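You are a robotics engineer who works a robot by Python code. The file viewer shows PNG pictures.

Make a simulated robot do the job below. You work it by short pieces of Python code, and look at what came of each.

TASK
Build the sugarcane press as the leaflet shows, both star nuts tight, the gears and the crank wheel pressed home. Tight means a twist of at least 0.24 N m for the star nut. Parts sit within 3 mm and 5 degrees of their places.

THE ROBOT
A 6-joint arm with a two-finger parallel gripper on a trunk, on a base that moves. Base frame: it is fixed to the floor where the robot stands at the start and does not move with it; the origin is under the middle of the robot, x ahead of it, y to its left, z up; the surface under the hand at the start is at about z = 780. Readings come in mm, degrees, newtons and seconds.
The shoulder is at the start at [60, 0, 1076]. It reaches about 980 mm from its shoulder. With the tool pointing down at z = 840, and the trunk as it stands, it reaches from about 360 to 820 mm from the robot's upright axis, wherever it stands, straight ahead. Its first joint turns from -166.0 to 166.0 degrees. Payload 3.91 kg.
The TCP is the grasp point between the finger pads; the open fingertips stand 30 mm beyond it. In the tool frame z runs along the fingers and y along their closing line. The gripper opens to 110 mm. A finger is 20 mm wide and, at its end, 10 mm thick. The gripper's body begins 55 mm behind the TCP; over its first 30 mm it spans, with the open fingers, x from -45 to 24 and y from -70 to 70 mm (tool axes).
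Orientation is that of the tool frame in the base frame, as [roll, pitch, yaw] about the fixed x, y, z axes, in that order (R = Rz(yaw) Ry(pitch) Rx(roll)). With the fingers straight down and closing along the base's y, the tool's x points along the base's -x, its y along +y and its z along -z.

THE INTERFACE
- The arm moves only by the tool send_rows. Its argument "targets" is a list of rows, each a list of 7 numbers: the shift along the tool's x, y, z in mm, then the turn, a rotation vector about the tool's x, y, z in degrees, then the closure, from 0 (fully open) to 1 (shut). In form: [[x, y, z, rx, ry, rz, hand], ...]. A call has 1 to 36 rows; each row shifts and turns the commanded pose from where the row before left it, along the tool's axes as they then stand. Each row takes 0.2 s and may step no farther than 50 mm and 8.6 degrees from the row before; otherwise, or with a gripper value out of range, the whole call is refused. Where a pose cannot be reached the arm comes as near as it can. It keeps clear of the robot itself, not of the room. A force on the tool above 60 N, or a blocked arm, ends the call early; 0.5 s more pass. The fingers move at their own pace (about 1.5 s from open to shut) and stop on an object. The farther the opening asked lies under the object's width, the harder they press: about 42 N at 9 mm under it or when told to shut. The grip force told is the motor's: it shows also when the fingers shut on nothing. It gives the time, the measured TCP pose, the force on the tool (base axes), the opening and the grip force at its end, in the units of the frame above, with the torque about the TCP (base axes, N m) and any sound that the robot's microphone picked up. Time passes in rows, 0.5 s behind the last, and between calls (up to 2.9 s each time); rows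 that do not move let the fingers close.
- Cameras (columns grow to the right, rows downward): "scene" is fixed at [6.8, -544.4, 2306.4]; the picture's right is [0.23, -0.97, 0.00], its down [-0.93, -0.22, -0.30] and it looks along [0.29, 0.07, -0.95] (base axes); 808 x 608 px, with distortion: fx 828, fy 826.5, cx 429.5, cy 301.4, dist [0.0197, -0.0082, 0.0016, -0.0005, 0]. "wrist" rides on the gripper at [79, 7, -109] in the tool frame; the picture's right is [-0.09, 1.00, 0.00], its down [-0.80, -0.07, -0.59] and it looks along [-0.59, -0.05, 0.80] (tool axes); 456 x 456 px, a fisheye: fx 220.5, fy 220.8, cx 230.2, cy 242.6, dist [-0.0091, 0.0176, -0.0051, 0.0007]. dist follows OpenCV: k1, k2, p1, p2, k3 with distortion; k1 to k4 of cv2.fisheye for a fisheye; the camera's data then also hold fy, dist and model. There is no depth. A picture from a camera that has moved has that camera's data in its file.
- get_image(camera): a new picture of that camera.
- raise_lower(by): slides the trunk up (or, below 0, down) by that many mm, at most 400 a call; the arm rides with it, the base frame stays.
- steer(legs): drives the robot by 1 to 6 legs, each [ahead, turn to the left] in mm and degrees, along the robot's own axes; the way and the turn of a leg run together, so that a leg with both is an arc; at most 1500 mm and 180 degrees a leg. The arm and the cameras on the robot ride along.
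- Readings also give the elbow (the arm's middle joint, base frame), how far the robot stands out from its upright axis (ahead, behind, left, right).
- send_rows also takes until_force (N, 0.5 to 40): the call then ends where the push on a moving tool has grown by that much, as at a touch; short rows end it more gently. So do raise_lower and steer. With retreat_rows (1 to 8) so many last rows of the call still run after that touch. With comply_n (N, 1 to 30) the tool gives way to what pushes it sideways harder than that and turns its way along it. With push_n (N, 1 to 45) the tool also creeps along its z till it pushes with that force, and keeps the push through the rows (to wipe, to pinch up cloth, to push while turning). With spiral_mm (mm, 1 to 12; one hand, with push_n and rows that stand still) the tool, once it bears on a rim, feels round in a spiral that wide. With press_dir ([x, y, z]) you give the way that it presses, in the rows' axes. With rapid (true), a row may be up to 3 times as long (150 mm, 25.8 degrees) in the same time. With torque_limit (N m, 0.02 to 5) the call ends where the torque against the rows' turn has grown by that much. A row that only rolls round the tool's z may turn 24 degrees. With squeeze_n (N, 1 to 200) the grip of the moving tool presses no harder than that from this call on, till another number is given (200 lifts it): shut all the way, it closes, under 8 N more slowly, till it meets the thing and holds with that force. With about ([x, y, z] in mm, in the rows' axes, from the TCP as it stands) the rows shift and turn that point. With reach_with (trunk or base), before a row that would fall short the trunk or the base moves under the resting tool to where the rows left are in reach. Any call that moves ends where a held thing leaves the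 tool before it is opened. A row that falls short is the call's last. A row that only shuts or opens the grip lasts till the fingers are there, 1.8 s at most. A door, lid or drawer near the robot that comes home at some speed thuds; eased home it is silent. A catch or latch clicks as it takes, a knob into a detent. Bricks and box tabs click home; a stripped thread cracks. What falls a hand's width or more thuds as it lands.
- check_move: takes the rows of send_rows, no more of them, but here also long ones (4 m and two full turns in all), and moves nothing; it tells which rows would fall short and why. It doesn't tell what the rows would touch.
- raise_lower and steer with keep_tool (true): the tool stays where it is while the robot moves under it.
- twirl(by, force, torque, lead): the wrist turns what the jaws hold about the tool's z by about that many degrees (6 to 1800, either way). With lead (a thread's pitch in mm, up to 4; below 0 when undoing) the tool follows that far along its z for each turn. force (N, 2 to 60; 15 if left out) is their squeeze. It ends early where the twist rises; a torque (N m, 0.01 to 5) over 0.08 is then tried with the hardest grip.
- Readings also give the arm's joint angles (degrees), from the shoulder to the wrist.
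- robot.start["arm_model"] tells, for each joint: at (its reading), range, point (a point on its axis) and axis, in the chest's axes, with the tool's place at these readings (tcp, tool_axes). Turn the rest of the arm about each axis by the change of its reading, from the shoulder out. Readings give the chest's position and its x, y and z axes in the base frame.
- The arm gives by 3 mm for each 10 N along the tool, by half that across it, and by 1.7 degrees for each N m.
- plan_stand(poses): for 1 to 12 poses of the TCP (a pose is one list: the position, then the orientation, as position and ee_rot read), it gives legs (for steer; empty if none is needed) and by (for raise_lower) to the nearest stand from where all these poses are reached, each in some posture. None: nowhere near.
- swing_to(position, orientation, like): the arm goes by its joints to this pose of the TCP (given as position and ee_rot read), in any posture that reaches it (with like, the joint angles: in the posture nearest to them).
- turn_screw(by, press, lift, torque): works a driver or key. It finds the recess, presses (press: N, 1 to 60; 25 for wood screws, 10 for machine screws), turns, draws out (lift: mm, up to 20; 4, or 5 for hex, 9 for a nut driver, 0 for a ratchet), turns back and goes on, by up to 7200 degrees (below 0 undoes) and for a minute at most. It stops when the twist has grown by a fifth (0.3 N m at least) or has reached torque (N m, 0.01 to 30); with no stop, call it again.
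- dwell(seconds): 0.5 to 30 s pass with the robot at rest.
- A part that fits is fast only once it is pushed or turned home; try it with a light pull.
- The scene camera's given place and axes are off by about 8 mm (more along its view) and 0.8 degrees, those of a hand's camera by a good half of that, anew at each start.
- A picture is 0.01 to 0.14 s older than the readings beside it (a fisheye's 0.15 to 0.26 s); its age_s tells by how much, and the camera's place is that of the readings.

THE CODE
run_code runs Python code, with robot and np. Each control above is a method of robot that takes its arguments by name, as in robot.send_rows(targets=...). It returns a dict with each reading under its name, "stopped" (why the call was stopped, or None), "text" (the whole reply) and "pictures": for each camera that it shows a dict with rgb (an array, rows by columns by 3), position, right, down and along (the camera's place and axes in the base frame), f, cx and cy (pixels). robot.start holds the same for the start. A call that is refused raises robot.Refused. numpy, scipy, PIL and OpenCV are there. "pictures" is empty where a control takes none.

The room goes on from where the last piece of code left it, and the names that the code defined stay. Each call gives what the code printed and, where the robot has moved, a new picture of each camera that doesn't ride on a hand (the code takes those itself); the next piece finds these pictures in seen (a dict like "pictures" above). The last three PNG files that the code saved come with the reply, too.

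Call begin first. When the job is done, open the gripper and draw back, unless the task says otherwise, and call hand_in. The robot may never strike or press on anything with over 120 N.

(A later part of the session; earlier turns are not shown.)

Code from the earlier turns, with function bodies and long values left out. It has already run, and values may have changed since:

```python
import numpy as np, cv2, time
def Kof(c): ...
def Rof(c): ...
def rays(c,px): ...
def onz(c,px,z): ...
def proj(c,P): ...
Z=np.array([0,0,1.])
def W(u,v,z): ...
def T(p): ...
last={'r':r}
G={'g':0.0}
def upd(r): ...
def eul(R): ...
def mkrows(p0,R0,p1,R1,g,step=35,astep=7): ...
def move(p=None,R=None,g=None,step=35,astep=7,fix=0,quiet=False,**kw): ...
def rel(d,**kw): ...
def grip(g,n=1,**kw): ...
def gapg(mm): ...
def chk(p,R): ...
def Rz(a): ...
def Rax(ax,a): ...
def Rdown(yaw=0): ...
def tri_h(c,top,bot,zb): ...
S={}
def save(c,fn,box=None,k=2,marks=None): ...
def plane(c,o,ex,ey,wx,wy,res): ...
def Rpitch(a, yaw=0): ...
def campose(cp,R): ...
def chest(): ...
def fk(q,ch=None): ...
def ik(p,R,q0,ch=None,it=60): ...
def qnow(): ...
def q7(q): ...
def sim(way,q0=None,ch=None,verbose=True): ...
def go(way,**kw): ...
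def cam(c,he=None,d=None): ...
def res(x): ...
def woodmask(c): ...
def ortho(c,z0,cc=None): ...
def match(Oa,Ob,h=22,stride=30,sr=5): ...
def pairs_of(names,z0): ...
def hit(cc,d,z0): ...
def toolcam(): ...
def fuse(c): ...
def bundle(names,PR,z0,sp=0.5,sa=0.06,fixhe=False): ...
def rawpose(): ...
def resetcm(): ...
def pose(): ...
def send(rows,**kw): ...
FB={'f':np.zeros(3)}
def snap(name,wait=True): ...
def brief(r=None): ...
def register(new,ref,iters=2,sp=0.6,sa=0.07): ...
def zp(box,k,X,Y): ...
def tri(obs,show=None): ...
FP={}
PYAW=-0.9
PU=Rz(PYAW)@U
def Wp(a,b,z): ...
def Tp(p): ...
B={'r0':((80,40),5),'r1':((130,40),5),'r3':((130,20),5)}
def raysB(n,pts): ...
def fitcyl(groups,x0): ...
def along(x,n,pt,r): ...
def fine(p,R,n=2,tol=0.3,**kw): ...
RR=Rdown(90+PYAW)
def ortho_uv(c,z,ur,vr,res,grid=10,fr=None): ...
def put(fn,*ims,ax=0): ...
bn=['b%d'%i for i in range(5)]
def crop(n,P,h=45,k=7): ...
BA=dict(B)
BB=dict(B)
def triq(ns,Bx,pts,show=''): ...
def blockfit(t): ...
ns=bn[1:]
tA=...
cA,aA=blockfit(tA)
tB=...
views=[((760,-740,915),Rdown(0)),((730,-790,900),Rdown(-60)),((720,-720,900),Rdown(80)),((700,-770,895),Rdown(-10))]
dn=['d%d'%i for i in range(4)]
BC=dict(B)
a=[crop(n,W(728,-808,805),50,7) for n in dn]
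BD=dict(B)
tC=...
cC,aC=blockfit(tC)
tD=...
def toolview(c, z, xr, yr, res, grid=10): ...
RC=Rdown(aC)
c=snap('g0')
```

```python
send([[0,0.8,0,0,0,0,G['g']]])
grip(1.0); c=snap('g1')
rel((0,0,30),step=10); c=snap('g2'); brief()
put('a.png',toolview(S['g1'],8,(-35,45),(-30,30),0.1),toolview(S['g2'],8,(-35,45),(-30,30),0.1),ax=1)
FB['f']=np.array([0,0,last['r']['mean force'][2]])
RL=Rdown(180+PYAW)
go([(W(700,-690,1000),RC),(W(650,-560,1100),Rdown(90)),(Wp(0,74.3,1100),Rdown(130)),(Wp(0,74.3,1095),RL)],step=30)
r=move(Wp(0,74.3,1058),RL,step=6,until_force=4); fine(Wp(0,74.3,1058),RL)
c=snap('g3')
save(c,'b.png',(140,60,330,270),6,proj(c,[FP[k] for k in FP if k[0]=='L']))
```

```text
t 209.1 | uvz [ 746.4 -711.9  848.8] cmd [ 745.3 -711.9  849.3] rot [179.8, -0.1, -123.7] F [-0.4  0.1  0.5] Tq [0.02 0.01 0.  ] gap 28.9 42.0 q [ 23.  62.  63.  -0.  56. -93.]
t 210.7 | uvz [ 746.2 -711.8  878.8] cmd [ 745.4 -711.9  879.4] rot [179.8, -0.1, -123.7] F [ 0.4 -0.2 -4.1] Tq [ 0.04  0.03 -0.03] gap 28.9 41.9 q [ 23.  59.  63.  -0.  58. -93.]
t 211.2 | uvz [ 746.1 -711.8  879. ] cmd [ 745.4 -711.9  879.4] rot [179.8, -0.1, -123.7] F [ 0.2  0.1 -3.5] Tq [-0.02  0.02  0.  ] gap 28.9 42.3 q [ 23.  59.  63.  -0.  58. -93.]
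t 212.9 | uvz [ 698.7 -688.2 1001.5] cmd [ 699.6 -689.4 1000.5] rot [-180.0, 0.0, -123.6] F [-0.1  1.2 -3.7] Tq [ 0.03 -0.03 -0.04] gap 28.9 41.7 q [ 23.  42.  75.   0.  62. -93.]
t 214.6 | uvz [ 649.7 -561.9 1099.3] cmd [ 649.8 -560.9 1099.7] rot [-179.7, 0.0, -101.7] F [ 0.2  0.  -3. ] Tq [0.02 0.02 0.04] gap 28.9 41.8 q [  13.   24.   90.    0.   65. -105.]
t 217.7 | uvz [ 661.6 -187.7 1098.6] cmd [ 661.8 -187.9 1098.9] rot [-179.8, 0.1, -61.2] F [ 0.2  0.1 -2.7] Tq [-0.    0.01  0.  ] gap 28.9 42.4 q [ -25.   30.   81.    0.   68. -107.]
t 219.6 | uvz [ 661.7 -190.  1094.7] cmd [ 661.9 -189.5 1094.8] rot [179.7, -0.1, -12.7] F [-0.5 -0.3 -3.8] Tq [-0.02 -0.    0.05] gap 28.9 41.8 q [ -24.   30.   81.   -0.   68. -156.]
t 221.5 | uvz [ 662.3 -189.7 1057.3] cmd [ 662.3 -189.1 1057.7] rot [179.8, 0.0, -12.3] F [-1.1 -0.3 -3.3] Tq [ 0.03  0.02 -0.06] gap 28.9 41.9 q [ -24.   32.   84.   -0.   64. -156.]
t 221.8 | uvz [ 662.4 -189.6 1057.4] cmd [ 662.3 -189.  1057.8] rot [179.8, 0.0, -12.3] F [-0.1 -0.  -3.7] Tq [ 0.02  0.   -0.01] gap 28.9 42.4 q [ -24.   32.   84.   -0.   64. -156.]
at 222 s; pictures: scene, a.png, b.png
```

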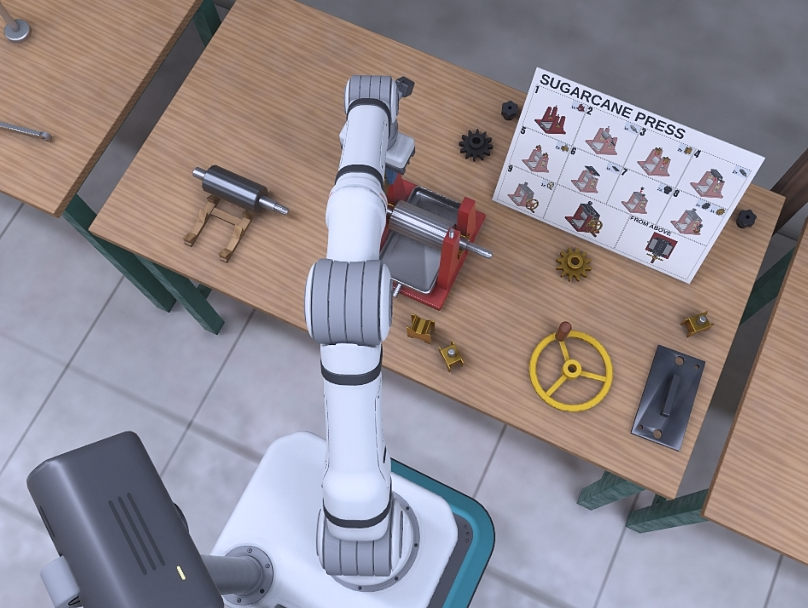

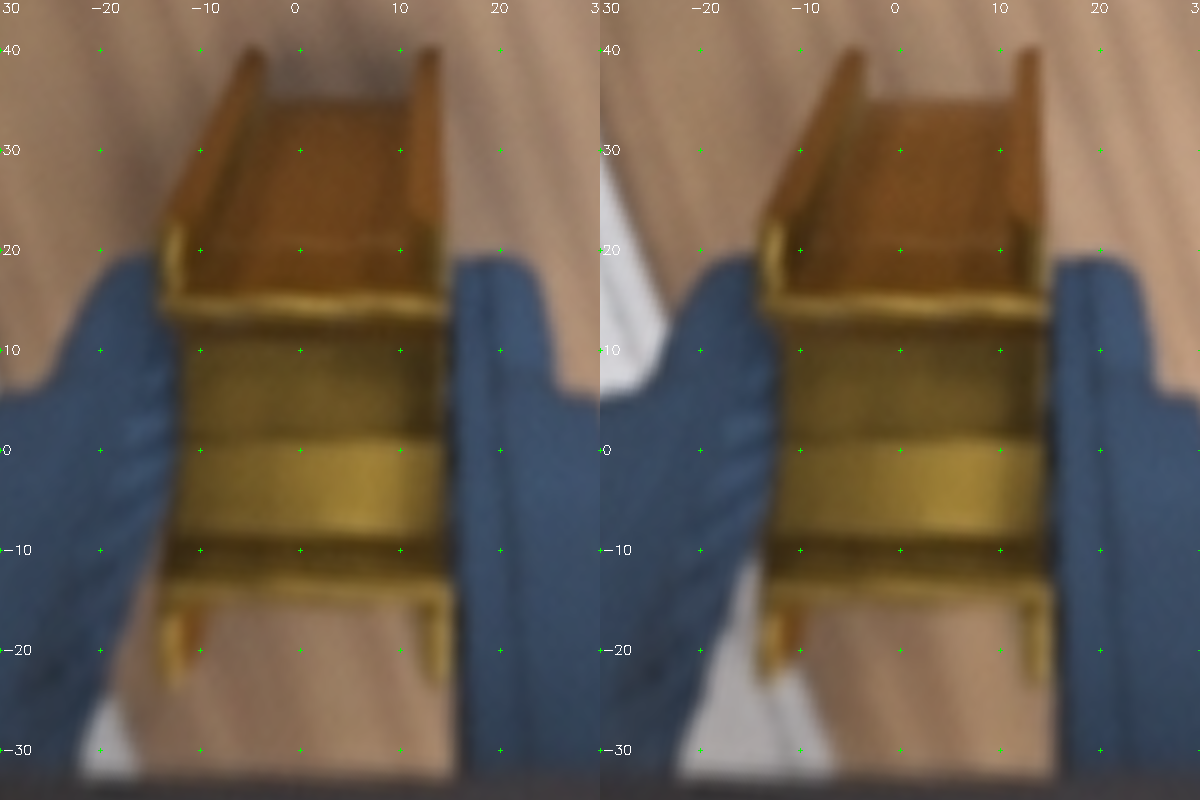

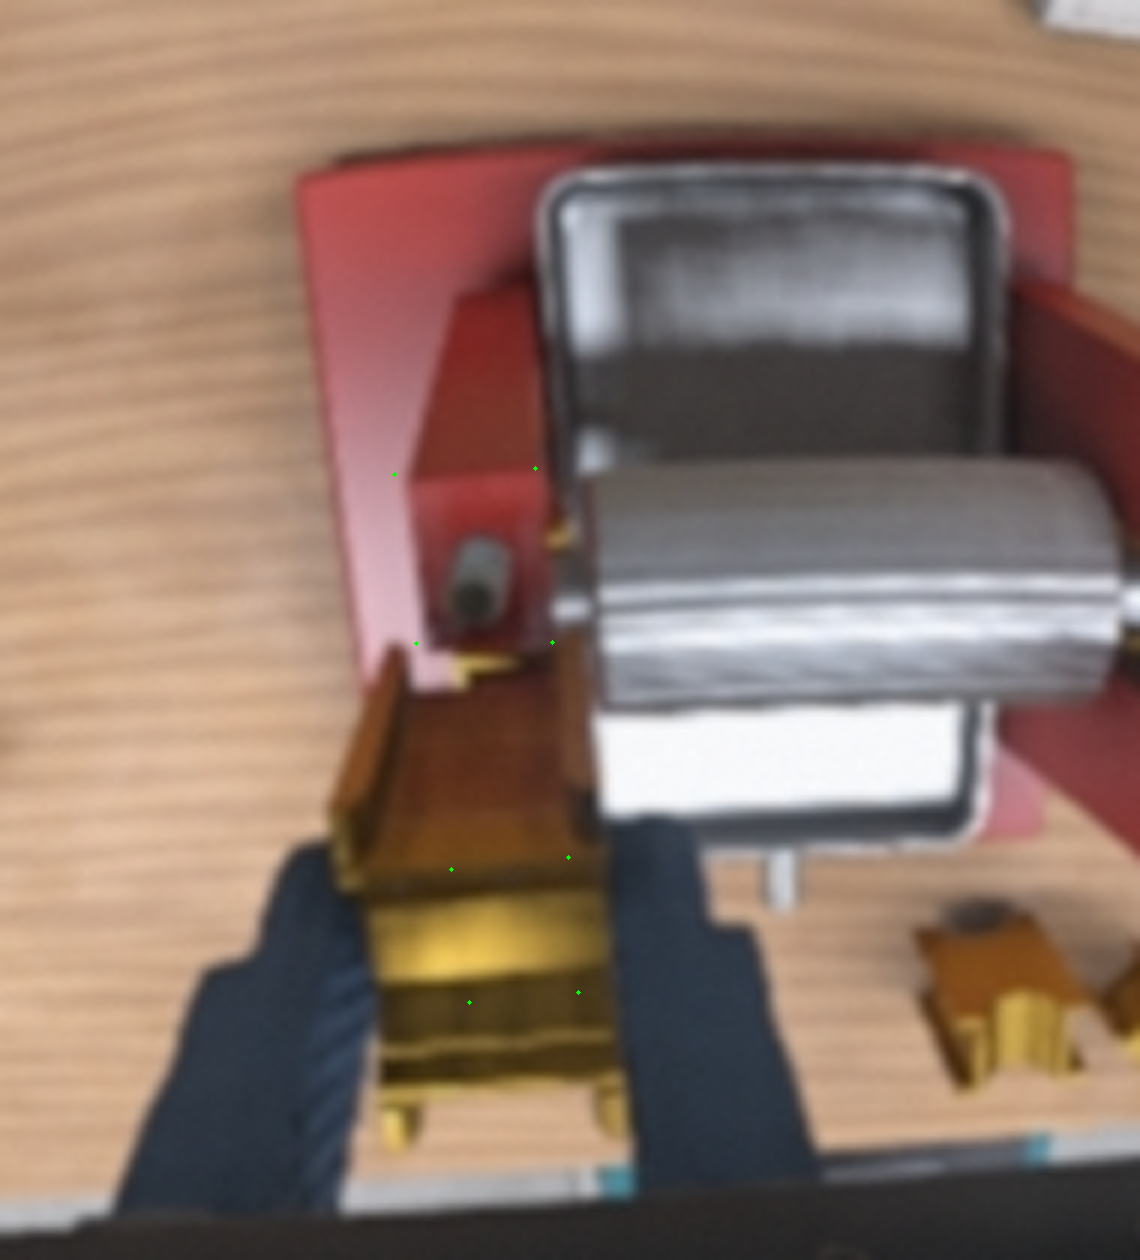

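```python
put('a.png',toolview(c,69,(-10,60),(-30,30),0.1),toolview(c,78.5,(-10,60),(-30,30),0.1),ax=1)
```

```text
at 222 s; pictures: a.png
```

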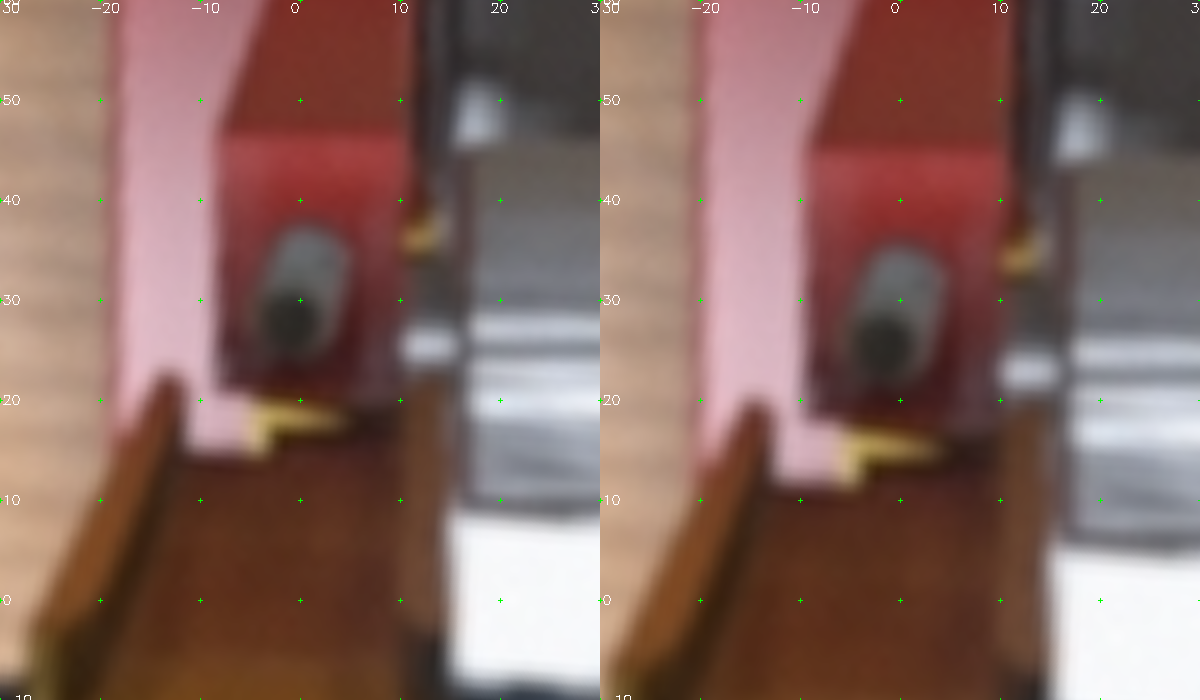

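```python
send([[-0.4,0.8,0,0,0,0,1.0]])
p,R=pose()
r=move(p-Z*25,R,step=2,until_force=4)
c=snap('g4'); brief()
if not r['stopped']:
    p,R=pose(); r=move(np.r_[p[:2],945],R,step=4,until_force=5)
    c2=snap('g5'); brief()
    save(c2,'b.png',(140,30,330,270),5)
put('a.png',toolview(c,c['cp'][2]-979,(-30,60),(-30,30),0.1))
```

```text
t 225.7 | uvz [ 662.2 -190.4 1037.7] cmd [ 662.  -189.8 1037.7] rot [-179.8, 0.1, -12.3] F [ 0.7 -0.1 -4.2] Tq [ 0.02 -0.03 -0.01] gap 28.9 41.5 q [ -24.   33.   86.    0.   61. -157.]
   >> stopped in row 13: the force on the tool changed by as much as was asked; the commanded pose now lies on the row's line, as far along as the tool got
t 226.2 | uvz [ 662.2 -190.4 1037.7] cmd [ 662.  -189.8 1037.7] rot [-179.8, 0.1, -12.3] F [ 1.1  0.4 -3.5] Tq [ 0.   -0.07  0.  ] gap 28.9 41.8 q [ -24.   33.   86.    0.   61. -157.]
at 226 s; pictures: scene, a.png
```

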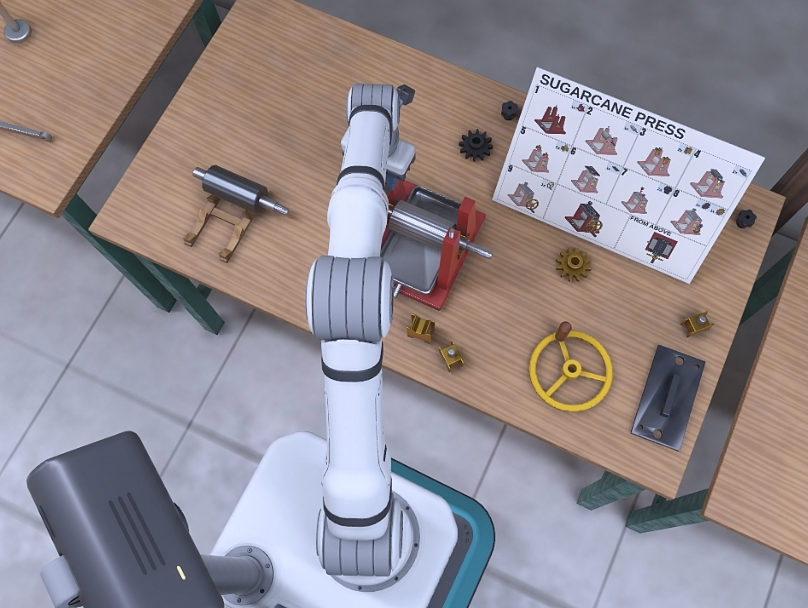

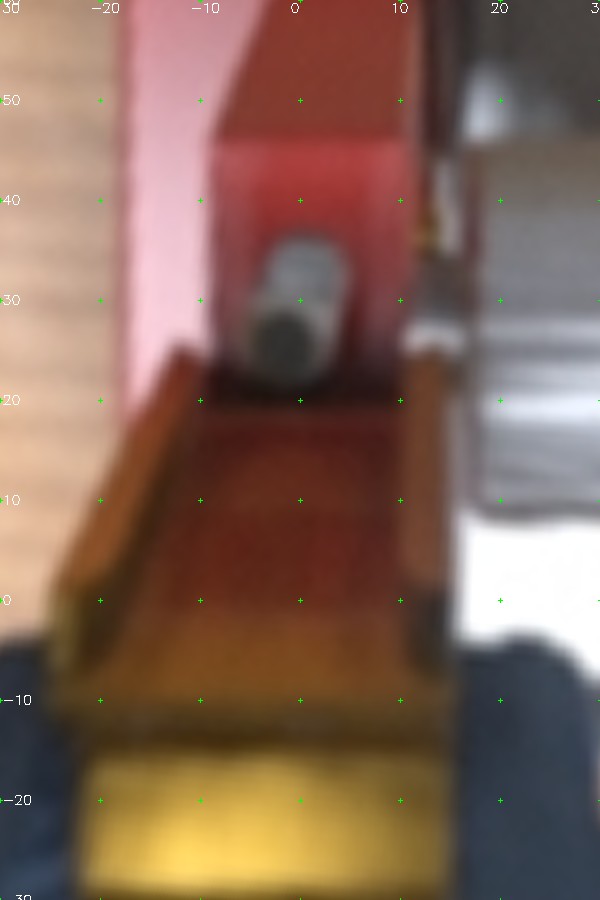

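```python
def descend(zend,step=3,uf=6,maxit=6,g=None):
    for it in range(maxit):
        p,R=pose()
        r=move(np.r_[p[:2],zend],R,step=step,until_force=uf,quiet=True)
        st=r['stopped']
        r=upd(robot.dwell(seconds=0.5)); F=np.array(r['mean force'])-FB['f']; brief()
        if not st: return 'end'
        if np.hypot(F[0],F[1])<0.8 or F[2]>2.5*np.hypot(F[0],F[1]): return 'bottom'
        d=np.r_[F[:2],0]; d=d/np.linalg.norm(d)*min(0.8,0.3+0.15*np.linalg.norm(d))
        p,R=pose(); move(p+d,R,quiet=True)
    return 'tries'
p,R=pose(); move(p+0.7*PU,R)
print(descend(945))
c=snap('g5'); save(c,'b.png',(140,30,330,270),5)
```

```text
t 226.7 | uvz [ 662.4 -190.4 1038.2] cmd [ 662.6 -189.9 1038. ] rot [-179.8, 0.2, -12.3] F [ 0.8 -0.4 -3.1] Tq [ 0.   -0.01  0.01] gap 28.9 41.4 q [ -24.   33.   86.    0.   61. -157.]
t 233.4 | uvz [ 663.  -189.5  953.2] cmd [ 662.7 -189.8  953.2] rot [-179.8, 0.0, -12.4] F [ 0.7  0.2 -2. ] Tq [ 0.01  0.01 -0.02] gap 28.9 41.9 q [ -24.   39.   90.    0.   51. -157.]
   >> stopped in row 31: the force on the tool changed by as much as was asked; the commanded pose now lies on the row's line, as far along as the tool got
t 233.9 | uvz [ 663.4 -189.4  953.4] cmd [ 662.7 -189.8  953.2] rot [-180.0, 0.3, -12.4] F [-0.3  0.3 -1.4] Tq [-0.03 -0.05  0.  ] gap 28.9 41.7 q [ -24.   39.   90.    0.   51. -157.]
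bottom
at 234 s; pictures: scene, b.png
```

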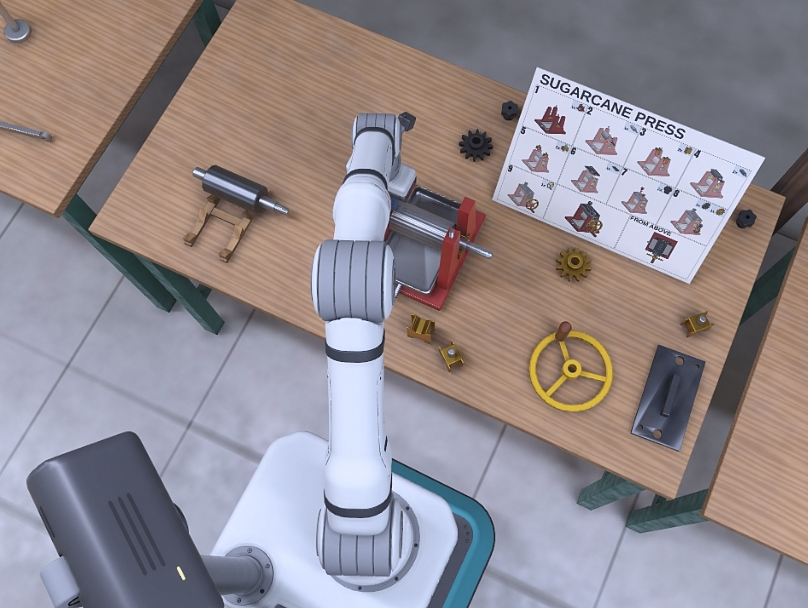

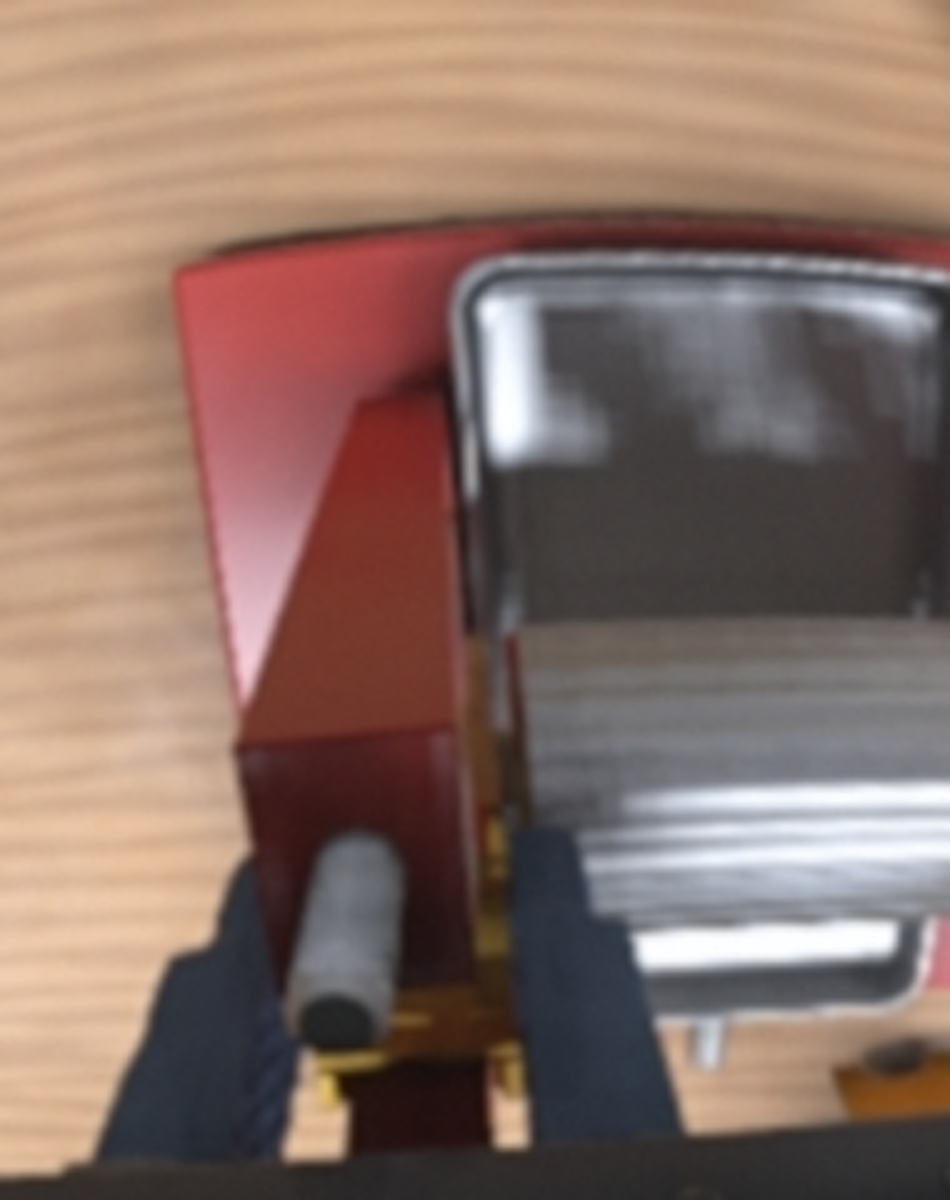

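```python
send([[0,0,1,0,0,0,1.0]]*2); r=upd(robot.dwell(seconds=0.5)); brief()
send([[0,0,-1.5,0,0,0,1.0]])
grip(gapg(45)); FB['f']=np.zeros(3)
p,R=pose(); r=move(np.r_[p[:2],1060],R,step=12,until_force=6)
RA=Rdown(aA)
go([(Wp(0,60,1075),Rdown(140)),(W(490,-336,1075),RA),(W(cA[0],cA[1],895),RA)],g=gapg(50))
r=move(W(cA[0],cA[1],849.5),RA,step=8,until_force=5)
fine(W(cA[0],cA[1],849.5),RA)
c=snap('g6')
put('a.png',toolview(c,8,(-35,45),(-40,40),0.1))
```

```text
t 235.5 | uvz [ 663.2 -189.3  953.3] cmd [ 662.8 -189.7  951.3] rot [-179.9, 0.2, -12.3] F [ 0.4 -2.1  2.3] Tq [-0.03 -0.11 -0.07] gap 28.9 42.3 q [ -24.   39.   90.    0.   51. -156.]
t 236.7 | uvz [ 663.3 -189.1  953. ] cmd [ 662.8 -189.6  952.7] rot [-179.9, 0.3, -12.3] F [-0.  -0.9 -0.2] Tq [ 0.   -0.02 -0.01] gap 44.6 0.1 q [ -24.   39.   90.    0.   51. -156.]
t 241.5 | uvz [ 662.2 -191.  1060.5] cmd [ 662.6 -190.  1060.2] rot [-179.9, 0.3, -12.3] F [-0.9  0.1 -0.9] Tq [0.01 0.02 0.03] gap 44.6 0.1 q [ -24.   32.   84.    0.   64. -156.]
t 243.1 | uvz [ 661.9 -203.4 1074.6] cmd [ 662.  -203.2 1074.8] rot [-179.8, 0.2, -51.9] F [0.9 0.5 0.4] Tq [-0.    0.02 -0.01] gap 49.8 0.1 q [ -23.   30.   85.    0.   65. -118.]
t 245.0 | uvz [ 489.4 -336.7 1071.3] cmd [ 489.7 -336.4 1072.7] rot [-180.0, 0.2, -96.4] F [-0.1  0.7  0. ] Tq [0.02 0.02 0.  ] gap 49.8 0.2 q [-14.   4. 124.   0.  52. -83.]
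t 246.7 | uvz [ 496.6 -334.8  896.7] cmd [ 496.6 -335.3  895.9] rot [-179.8, -0.4, -96.8] F [-0.1 -0.3 -0.2] Tq [ 0.02  0.02 -0.01] gap 49.8 0.0 q [-14.  25. 131.  -1.  24. -81.]
t 248.9 | uvz [ 497.4 -336.6  850.7] cmd [ 496.9 -336.2  849.9] rot [179.8, 0.0, -96.7] F [0.9 0.1 0.5] Tq [-0.   -0.04  0.  ] gap 49.8 0.2 q [-14.  32. 131.   0.  18. -83.]
t 250.0 | uvz [ 497.1 -337.2  850.3] cmd [ 496.8 -336.2  849.7] rot [179.8, 0.0, -96.7] F [ 0.5  0.3 -1.1] Tq [ 0.04 -0.02  0.01] gap 49.8 0.0 q [-14.  32. 131.   0.  18. -83.]
at 251 s; pictures: scene, a.png
```

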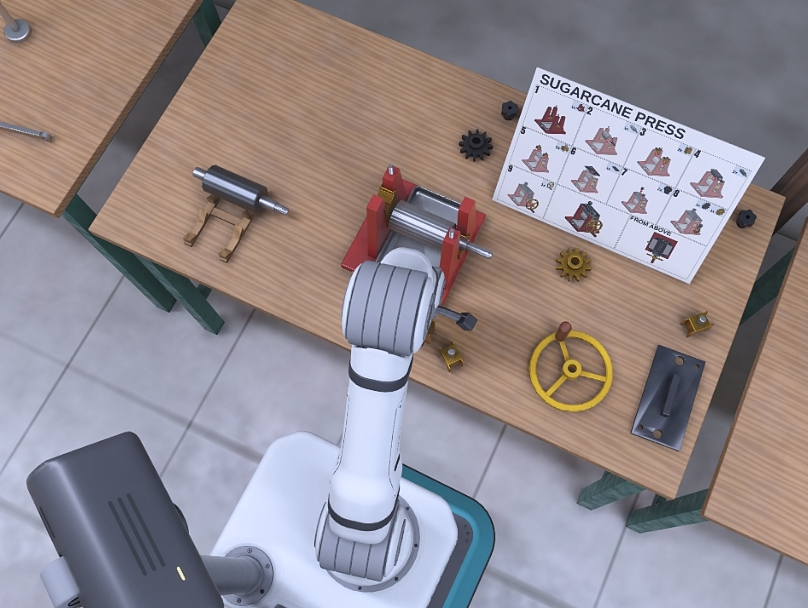

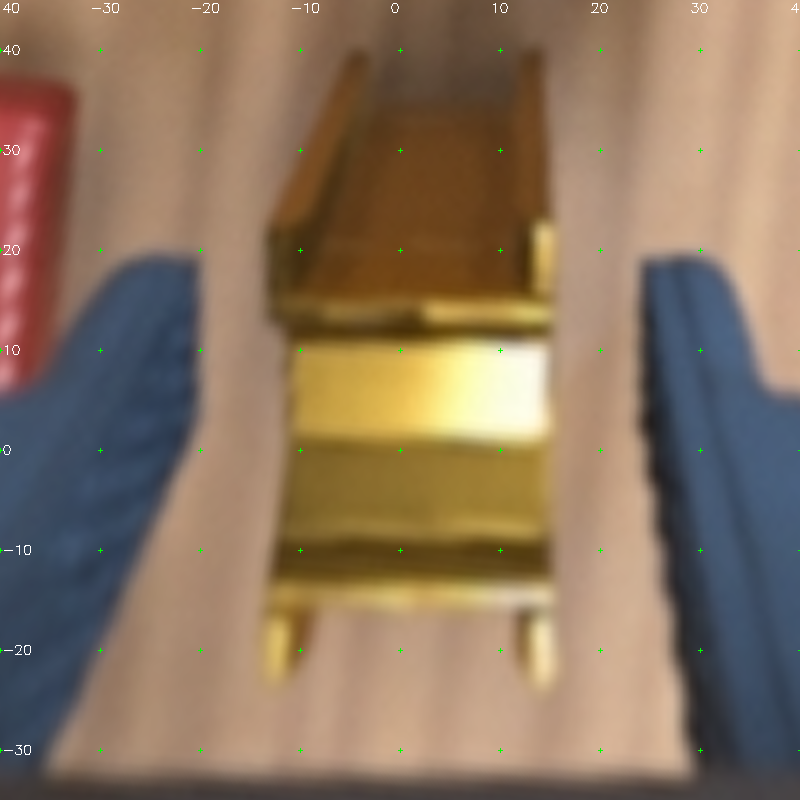

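```python
send([[-0.4,0.8,0,0,0,0,G['g']]])
grip(1.0)
rel((0,0,30),step=10); c=snap('g7'); brief()
FB['f']=np.array([0,0,-3.6])
R0_=Rdown(PYAW)
go([(W(497,-337,1100),RA),(Wp(0.5,-74.8,1100),R0_)],step=30)
r=move(Wp(0.5,-74.8,1056),R0_,step=6,until_force=4); fine(Wp(0.5,-74.8,1056),R0_)
c=snap('g8')
put('a.png',toolview(c,69.5,(-10,60),(-30,30),0.1),toolview(c,77,(-10,60),(-30,30),0.1),ax=1)
```

```text
t 252.0 | uvz [ 496.2 -336.8  849.3] cmd [ 495.9 -336.2  849.6] rot [179.8, 0.0, -96.7] F [ 0.5 -0.5  0.2] Tq [-0.02  0.01  0.05] gap 28.8 42.1 q [-14.  32. 131.   0.  18. -83.]
t 253.1 | uvz [ 495.4 -336.9  879.9] cmd [ 495.9 -336.3  879.8] rot [179.7, 0.0, -96.7] F [-0.2  0.1 -4.2] Tq [-0.01 -0.01 -0.02] gap 28.8 41.8 q [-14.  27. 131.   0.  22. -83.]
t 253.6 | uvz [ 495.3 -336.8  879.9] cmd [ 495.9 -336.3  879.8] rot [179.8, 0.0, -96.7] F [ 0.6  0.2 -3.8] Tq [ 0.01 -0.02 -0.01] gap 28.8 42.3 q [-14.  27. 131.   0.  22. -83.]
t 255.7 | uvz [ 498.1 -334.8 1103. ] cmd [ 497.5 -335.9 1101.5] rot [179.8, 0.0, -96.8] F [-0.5 -0.1 -3.8] Tq [-0.01 -0.02 -0.03] gap 28.8 41.8 q [-14.   3. 119.   0.  58. -83.]
t 258.9 | uvz [ 659.6 -339.2 1098.2] cmd [ 659.8 -338.9 1098.7] rot [179.8, 0.4, 167.4] F [ 0.8 -0.4 -3.6] Tq [-0.    0.01 -0.04] gap 28.8 42.1 q [-10.  24.  91.   0.  64.   9.]
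t 261.1 | uvz [ 660.8 -338.1 1057.8] cmd [ 660.6 -338.  1056.8] rot [180.0, 0.0, 167.5] F [ 0.1 -0.9 -3.1] Tq [0.03 0.02 0.03] gap 28.8 42.1 q [-10.  26.  94.   0.  60.   9.]
t 262.3 | uvz [ 661.2 -339.1 1055.2] cmd [ 660.6 -338.2 1055.8] rot [180.0, 0.0, 167.5] F [-0.6 -0.2 -3.1] Tq [-0.03  0.    0.01] gap 28.8 41.9 q [-10.  27.  94.   0.  60.   9.]
at 263 s; pictures: scene, a.png
```

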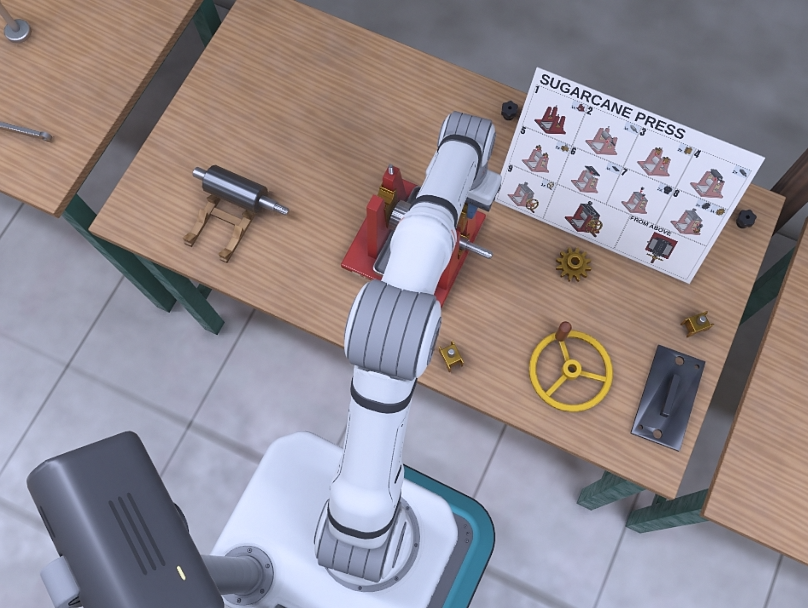

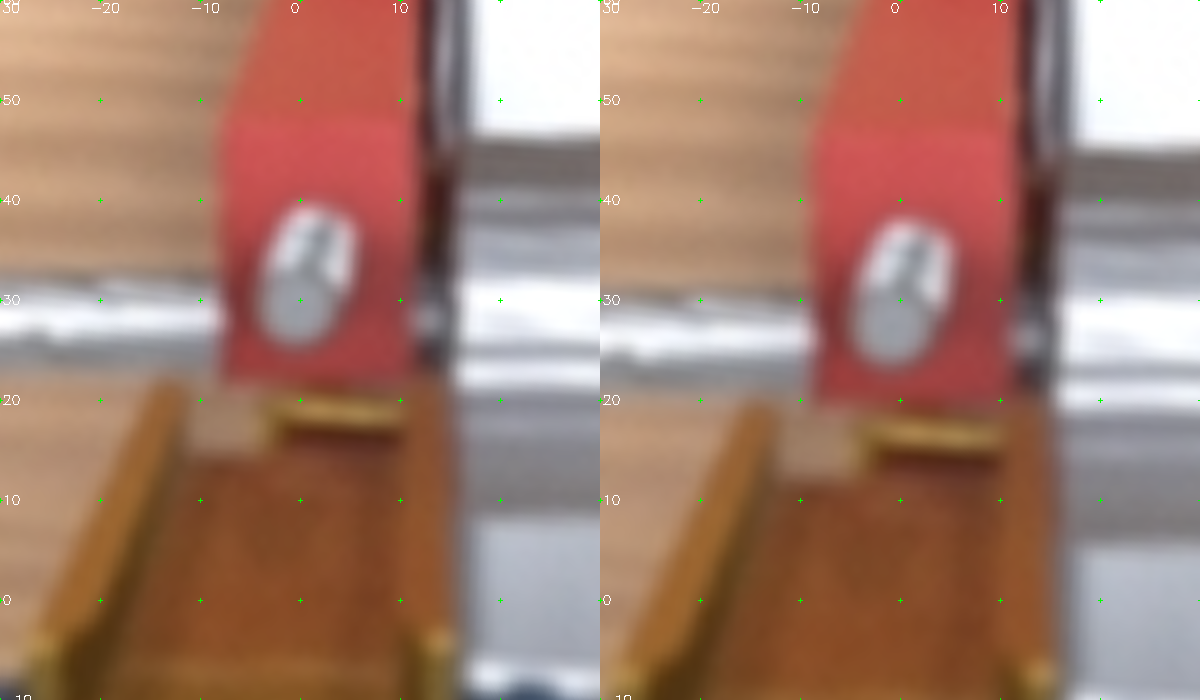

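```python
send([[1.1,1.1,0,0,0,0,1.0]])
print(descend(1030,step=2,uf=4))
c=snap('g9'); put('a.png',toolview(c,c['cp'][2]-979,(-30,60),(-30,30),0.1))
if pose()[0][2]<1033: print(descend(945))
```

```text
t 266.8 | uvz [ 658.6 -338.2 1029.1] cmd [ 659.5 -337.2 1029.9] rot [180.0, 0.0, 167.5] F [-0.3 -0.5 -3.6] Tq [ 0.01 -0.01 -0.03] gap 28.8 41.2 q [-10.  28.  96.   0.  56.   9.]
end
t 273.6 | uvz [ 660.  -338.3  953.3] cmd [ 659.6 -337.4  953.3] rot [180.0, 0.0, 167.5] F [-1.8 -0.4 -2.4] Tq [ 0.   -0.02  0.02] gap 28.8 42.3 q [-10.  34.  99.   0.  47.   9.]
   >> stopped in row 29: the force on the tool changed by as much as was asked; the commanded pose now lies on the row's line, as far along as the tool got
t 274.1 | uvz [ 659.6 -338.5  953.3] cmd [ 659.6 -337.4  953.3] rot [180.0, 0.0, 167.5] F [-0.6 -0.1 -2.3] Tq [-0.01 -0.03 -0.04] gap 28.8 42.2 q [-10.  34. 100.   0.  46.   9.]
bottom
at 274 s; pictures: scene, a.png
```

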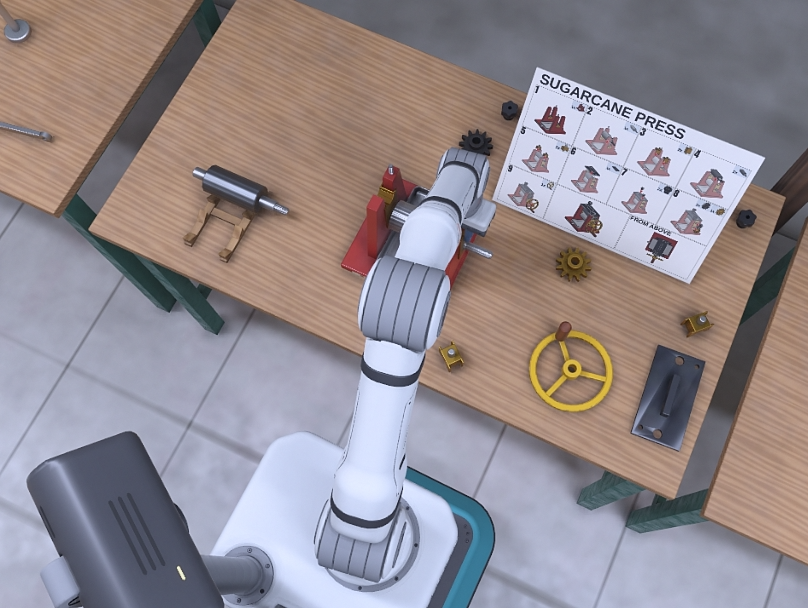

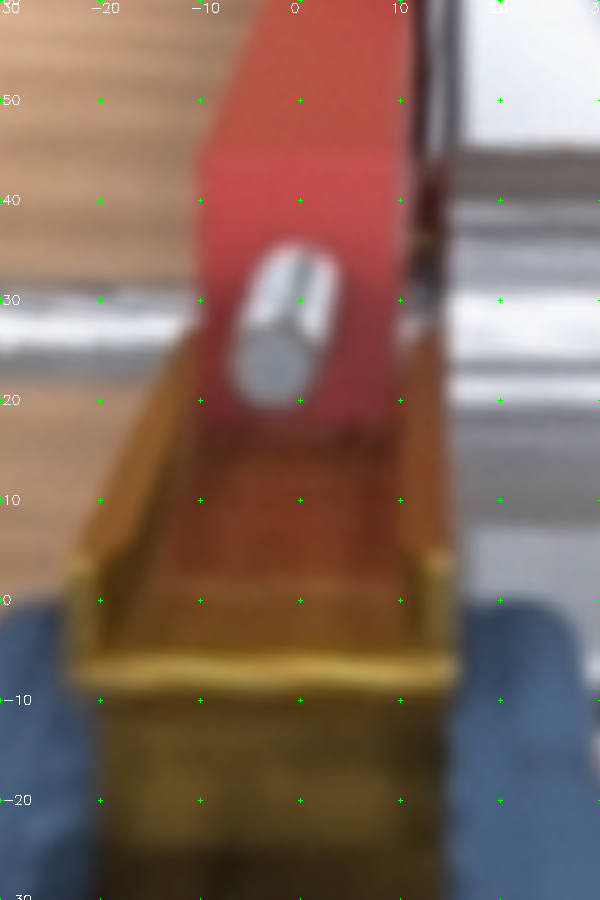

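```python
send([[0,0,1,0,0,0,1.0]]*2); r=upd(robot.dwell(seconds=0.5)); brief()
send([[0,0,-1.5,0,0,0,1.0]])
grip(gapg(45)); FB['f']=np.zeros(3)
p,R=pose(); r=move(np.r_[p[:2],1070],R,step=12,until_force=6)
go([(Wp(0,-40,1080),Rdown(45))],quiet=True); c=snap('k0'); save(c,'b.png',(110,20,370,270),5)
go([(W(610,50,1075),RR),(W(607.5,118,900),RR)],g=gapg(80))
fine(W(607.5,118,900),RR)
c=snap('r8')
put('a.png',ortho_uv(c,818,(560,660),(-40,220),0.2))
```

```text
t 275.3 | uvz [ 659.2 -337.   954.2] cmd [ 659.6 -337.4  951.7] rot [180.0, 0.1, 167.5] F [ 1.3 -1.2  2.9] Tq [ 0.   -0.02  0.02] gap 28.8 42.0 q [-10.  34. 100.   0.  46.   9.]
t 276.6 | uvz [ 657.9 -336.8  952.9] cmd [ 659.4 -337.3  953.4] rot [180.0, 0.0, 167.5] F [ 1.3 -0.5 -0.4] Tq [0.02 0.   0.  ] gap 44.7 0.1 q [-10.  34. 100.   0.  46.   9.]
t 281.8 | uvz [ 658.4 -337.5 1068.7] cmd [ 659.1 -337.4 1069.5] rot [180.0, 0.0, 167.5] F [-0.  -0.4 -0.5] Tq [-0.01 -0.    0.  ] gap 44.7 0.1 q [-10.  26.  93.   0.  61.   9.]
t 287.0 | uvz [ 611.6   50.7 1072.7] cmd [ 611.2   50.6 1073.3] rot [179.8, 0.0, -102.6] F [ 0.7 -1.2 -0.1] Tq [ 0.01 -0.06  0.  ] gap 79.5 0.0 q [-45.  46.  57.   0.  77. -46.]
t 288.6 | uvz [606.  116.9 901.1] cmd [606.6 117.3 900.6] rot [-179.9, 0.0, -102.1] F [-0.   0.1  0.6] Tq [ 0.02 -0.03  0.04] gap 79.5 0.0 q [-49.  63.  52.  -0.  65. -42.]
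t 289.5 | uvz [608.2 117.6 899.8] cmd [607.7 117.9 899.9] rot [-179.9, 0.1, -102.1] F [-0.3  0.3 -0.2] Tq [-0.01 -0.01 -0.01] gap 79.5 0.1 q [-49.  63.  51.  -0.  66. -42.]
at 290 s; pictures: scene, b.png, a.png
```

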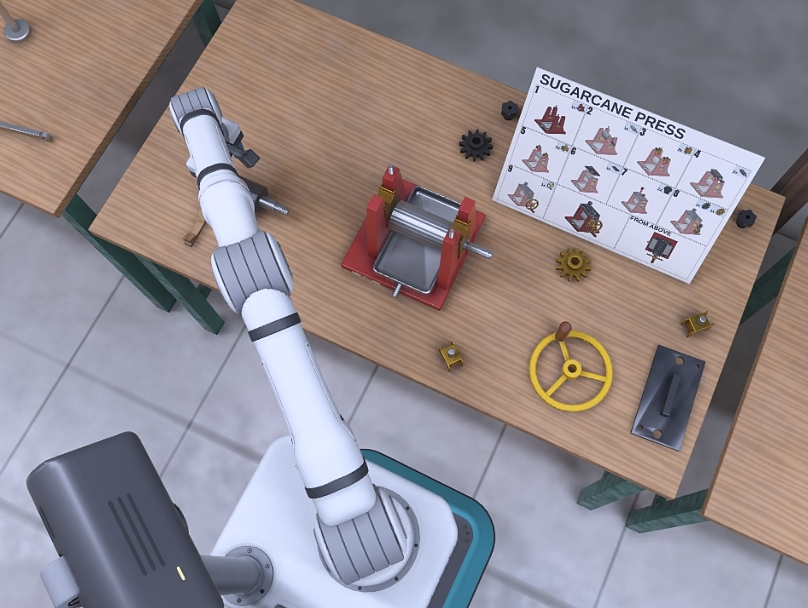

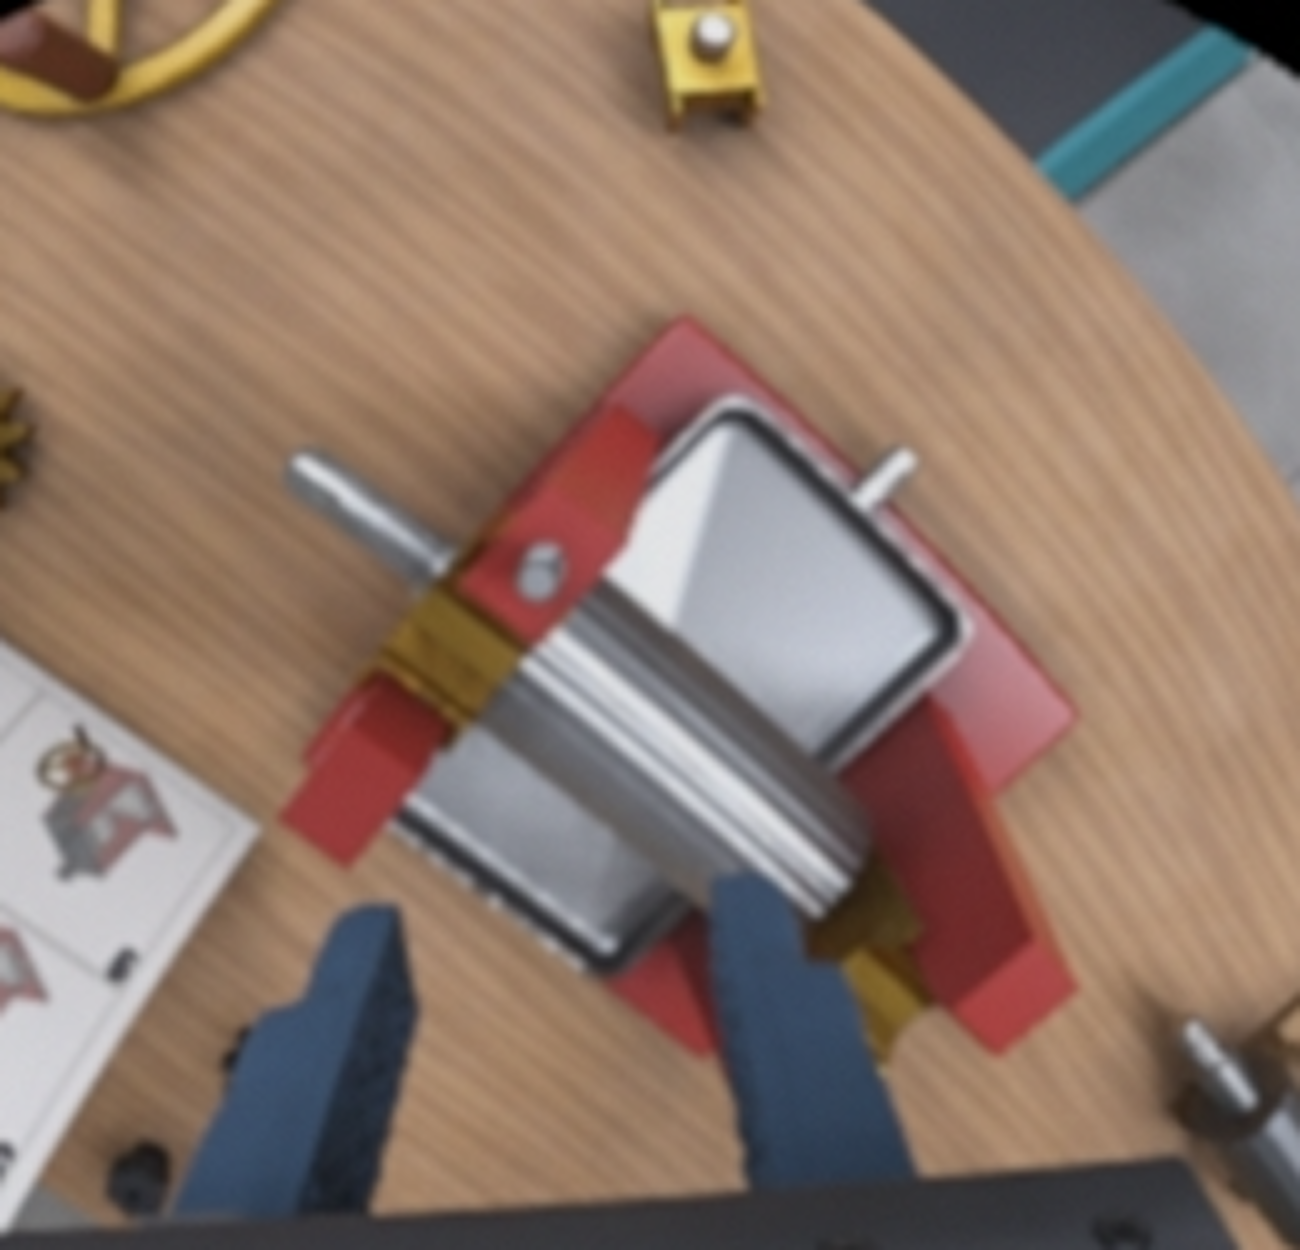

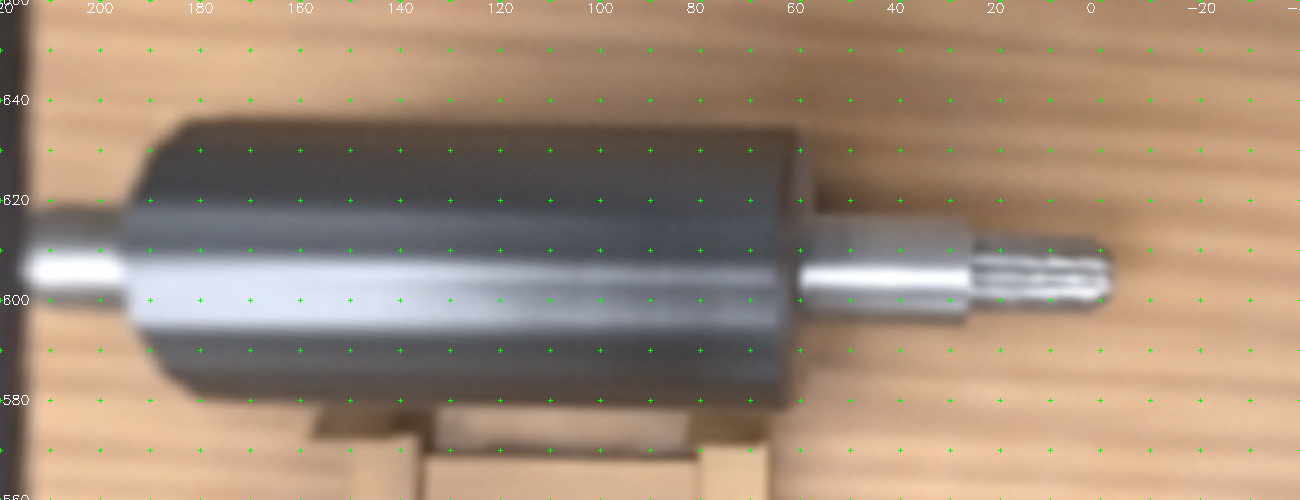

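```python
r=move(W(607.4,118,835),RR,step=8,until_force=6)
assert not r['stopped']
fine(W(607.4,118,835),RR)
grip(1.0); rel((0,0,10),step=4); rel((0,0,40),step=10); c=snap('r9'); brief()
FB['f']=np.array([0,0,last['r']['mean force'][2]])
go([(W(600,80,1080),RR),(Wp(0,-1,1080),RR)],step=25)
go([(Wp(0,-1,1020),RR)],step=10,until_force=5)
fine(Wp(0,-1,1020),RR)
c=snap('i6'); brief()
put('a.png',toolview(S['i4'],17,(30,150),(-40,40),0.15),toolview(c,17,(30,150),(-40,40),0.15),ax=1)
put('b.png',toolview(c,41,(30,110),(-60,60),0.12))
```

```text
t 293.3 | uvz [606.5 116.6 834. ] cmd [607.2 117.6 834.7] rot [-179.9, 0.0, -102.6] F [-0.5  0.1 -0.1] Tq [-0.02 -0.    0.  ] gap 79.5 0.1 q [-49.  68.  51.  -0.  60. -42.]
t 293.8 | uvz [607.5 117.8 835.7] cmd [607.4 118.  835.1] rot [-179.9, 0.1, -102.6] F [-0.7  0.4  0. ] Tq [ 0.    0.   -0.01] gap 79.5 0.0 q [-49.  68.  51.  -0.  60. -41.]
t 295.4 | uvz [608.1 118.  835.8] cmd [607.4 118.  835.1] rot [180.0, 0.1, -102.6] F [ 0.8 -0.   0.4] Tq [ 0.06 -0.11  0.02] gap 57.4 41.3 q [-49.  68.  51.   0.  61. -42.]
t 296.5 | uvz [607.6 119.4 838.3] cmd [607.4 118.  845.1] rot [179.8, -0.2, -102.6] F [ -0.1   0.4 -15.5] Tq [ 0.03  0.01 -0.01] gap 57.4 41.8 q [-49.  68.  51.   0.  61. -41.]
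t 298.6 | uvz [607.2 119.4 884.1] cmd [607.4 118.1 885.2] rot [179.9, -0.1, -102.6] F [  0.4  -0.7 -14.8] Tq [ 0.06 -0.03 -0.02] gap 57.4 41.6 q [-49.  64.  51.   0.  65. -42.]
t 299.1 | uvz [606.9 119.6 884.3] cmd [607.4 118.1 885.2] rot [179.9, -0.1, -102.6] F [  0.    0.4 -14.3] Tq [ 0.04 -0.02  0.04] gap 57.4 42.0 q [-49.  64.  51.   0.  65. -42.]
t 301.2 | uvz [ 600.9   79.4 1082.1] cmd [ 600.4   79.7 1081. ] rot [179.8, -0.1, -102.6] F [  1.2  -0.4 -14.4] Tq [ 0.03 -0.    0.01] gap 57.4 41.5 q [-48.  48.  52.   0.  80. -43.]
t 304.5 | uvz [ 660.6 -264.1 1079.2] cmd [ 660.7 -264.1 1079.4] rot [-179.9, -0.4, -102.1] F [  0.5   0.7 -14.7] Tq [ 0.04 -0.02 -0.01] gap 57.4 41.6 q [-18.  27.  89.  -0.  64. -74.]
t 307.4 | uvz [ 660.6 -264.9 1019.7] cmd [ 660.9 -264.5 1019.9] rot [179.7, 0.0, -102.6] F [  0.   -0.5 -14.2] Tq [ 0.04 -0.01  0.02] gap 57.4 41.4 q [-17.  31.  93.   0.  56. -73.]
t 308.4 | uvz [ 660.  -264.6 1018.4] cmd [ 660.8 -264.2 1019.6] rot [-179.7, -0.1, -102.0] F [  0.4  -0.  -14.5] Tq [0.04 0.04 0.02] gap 57.4 42.0 q [-18.  31.  93.  -0.  56. -74.]
t 308.9 | uvz [ 660.1 -264.7 1018.4] cmd [ 660.8 -264.2 1019.6] rot [-179.7, -0.1, -102.0] F [  0.1  -0.2 -13.9] Tq [0.05 0.02 0.01] gap 57.4 42.1 q [-18.  31.  93.  -0.  56. -74.]
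at 309 s; pictures: scene, a.png, b.png
```

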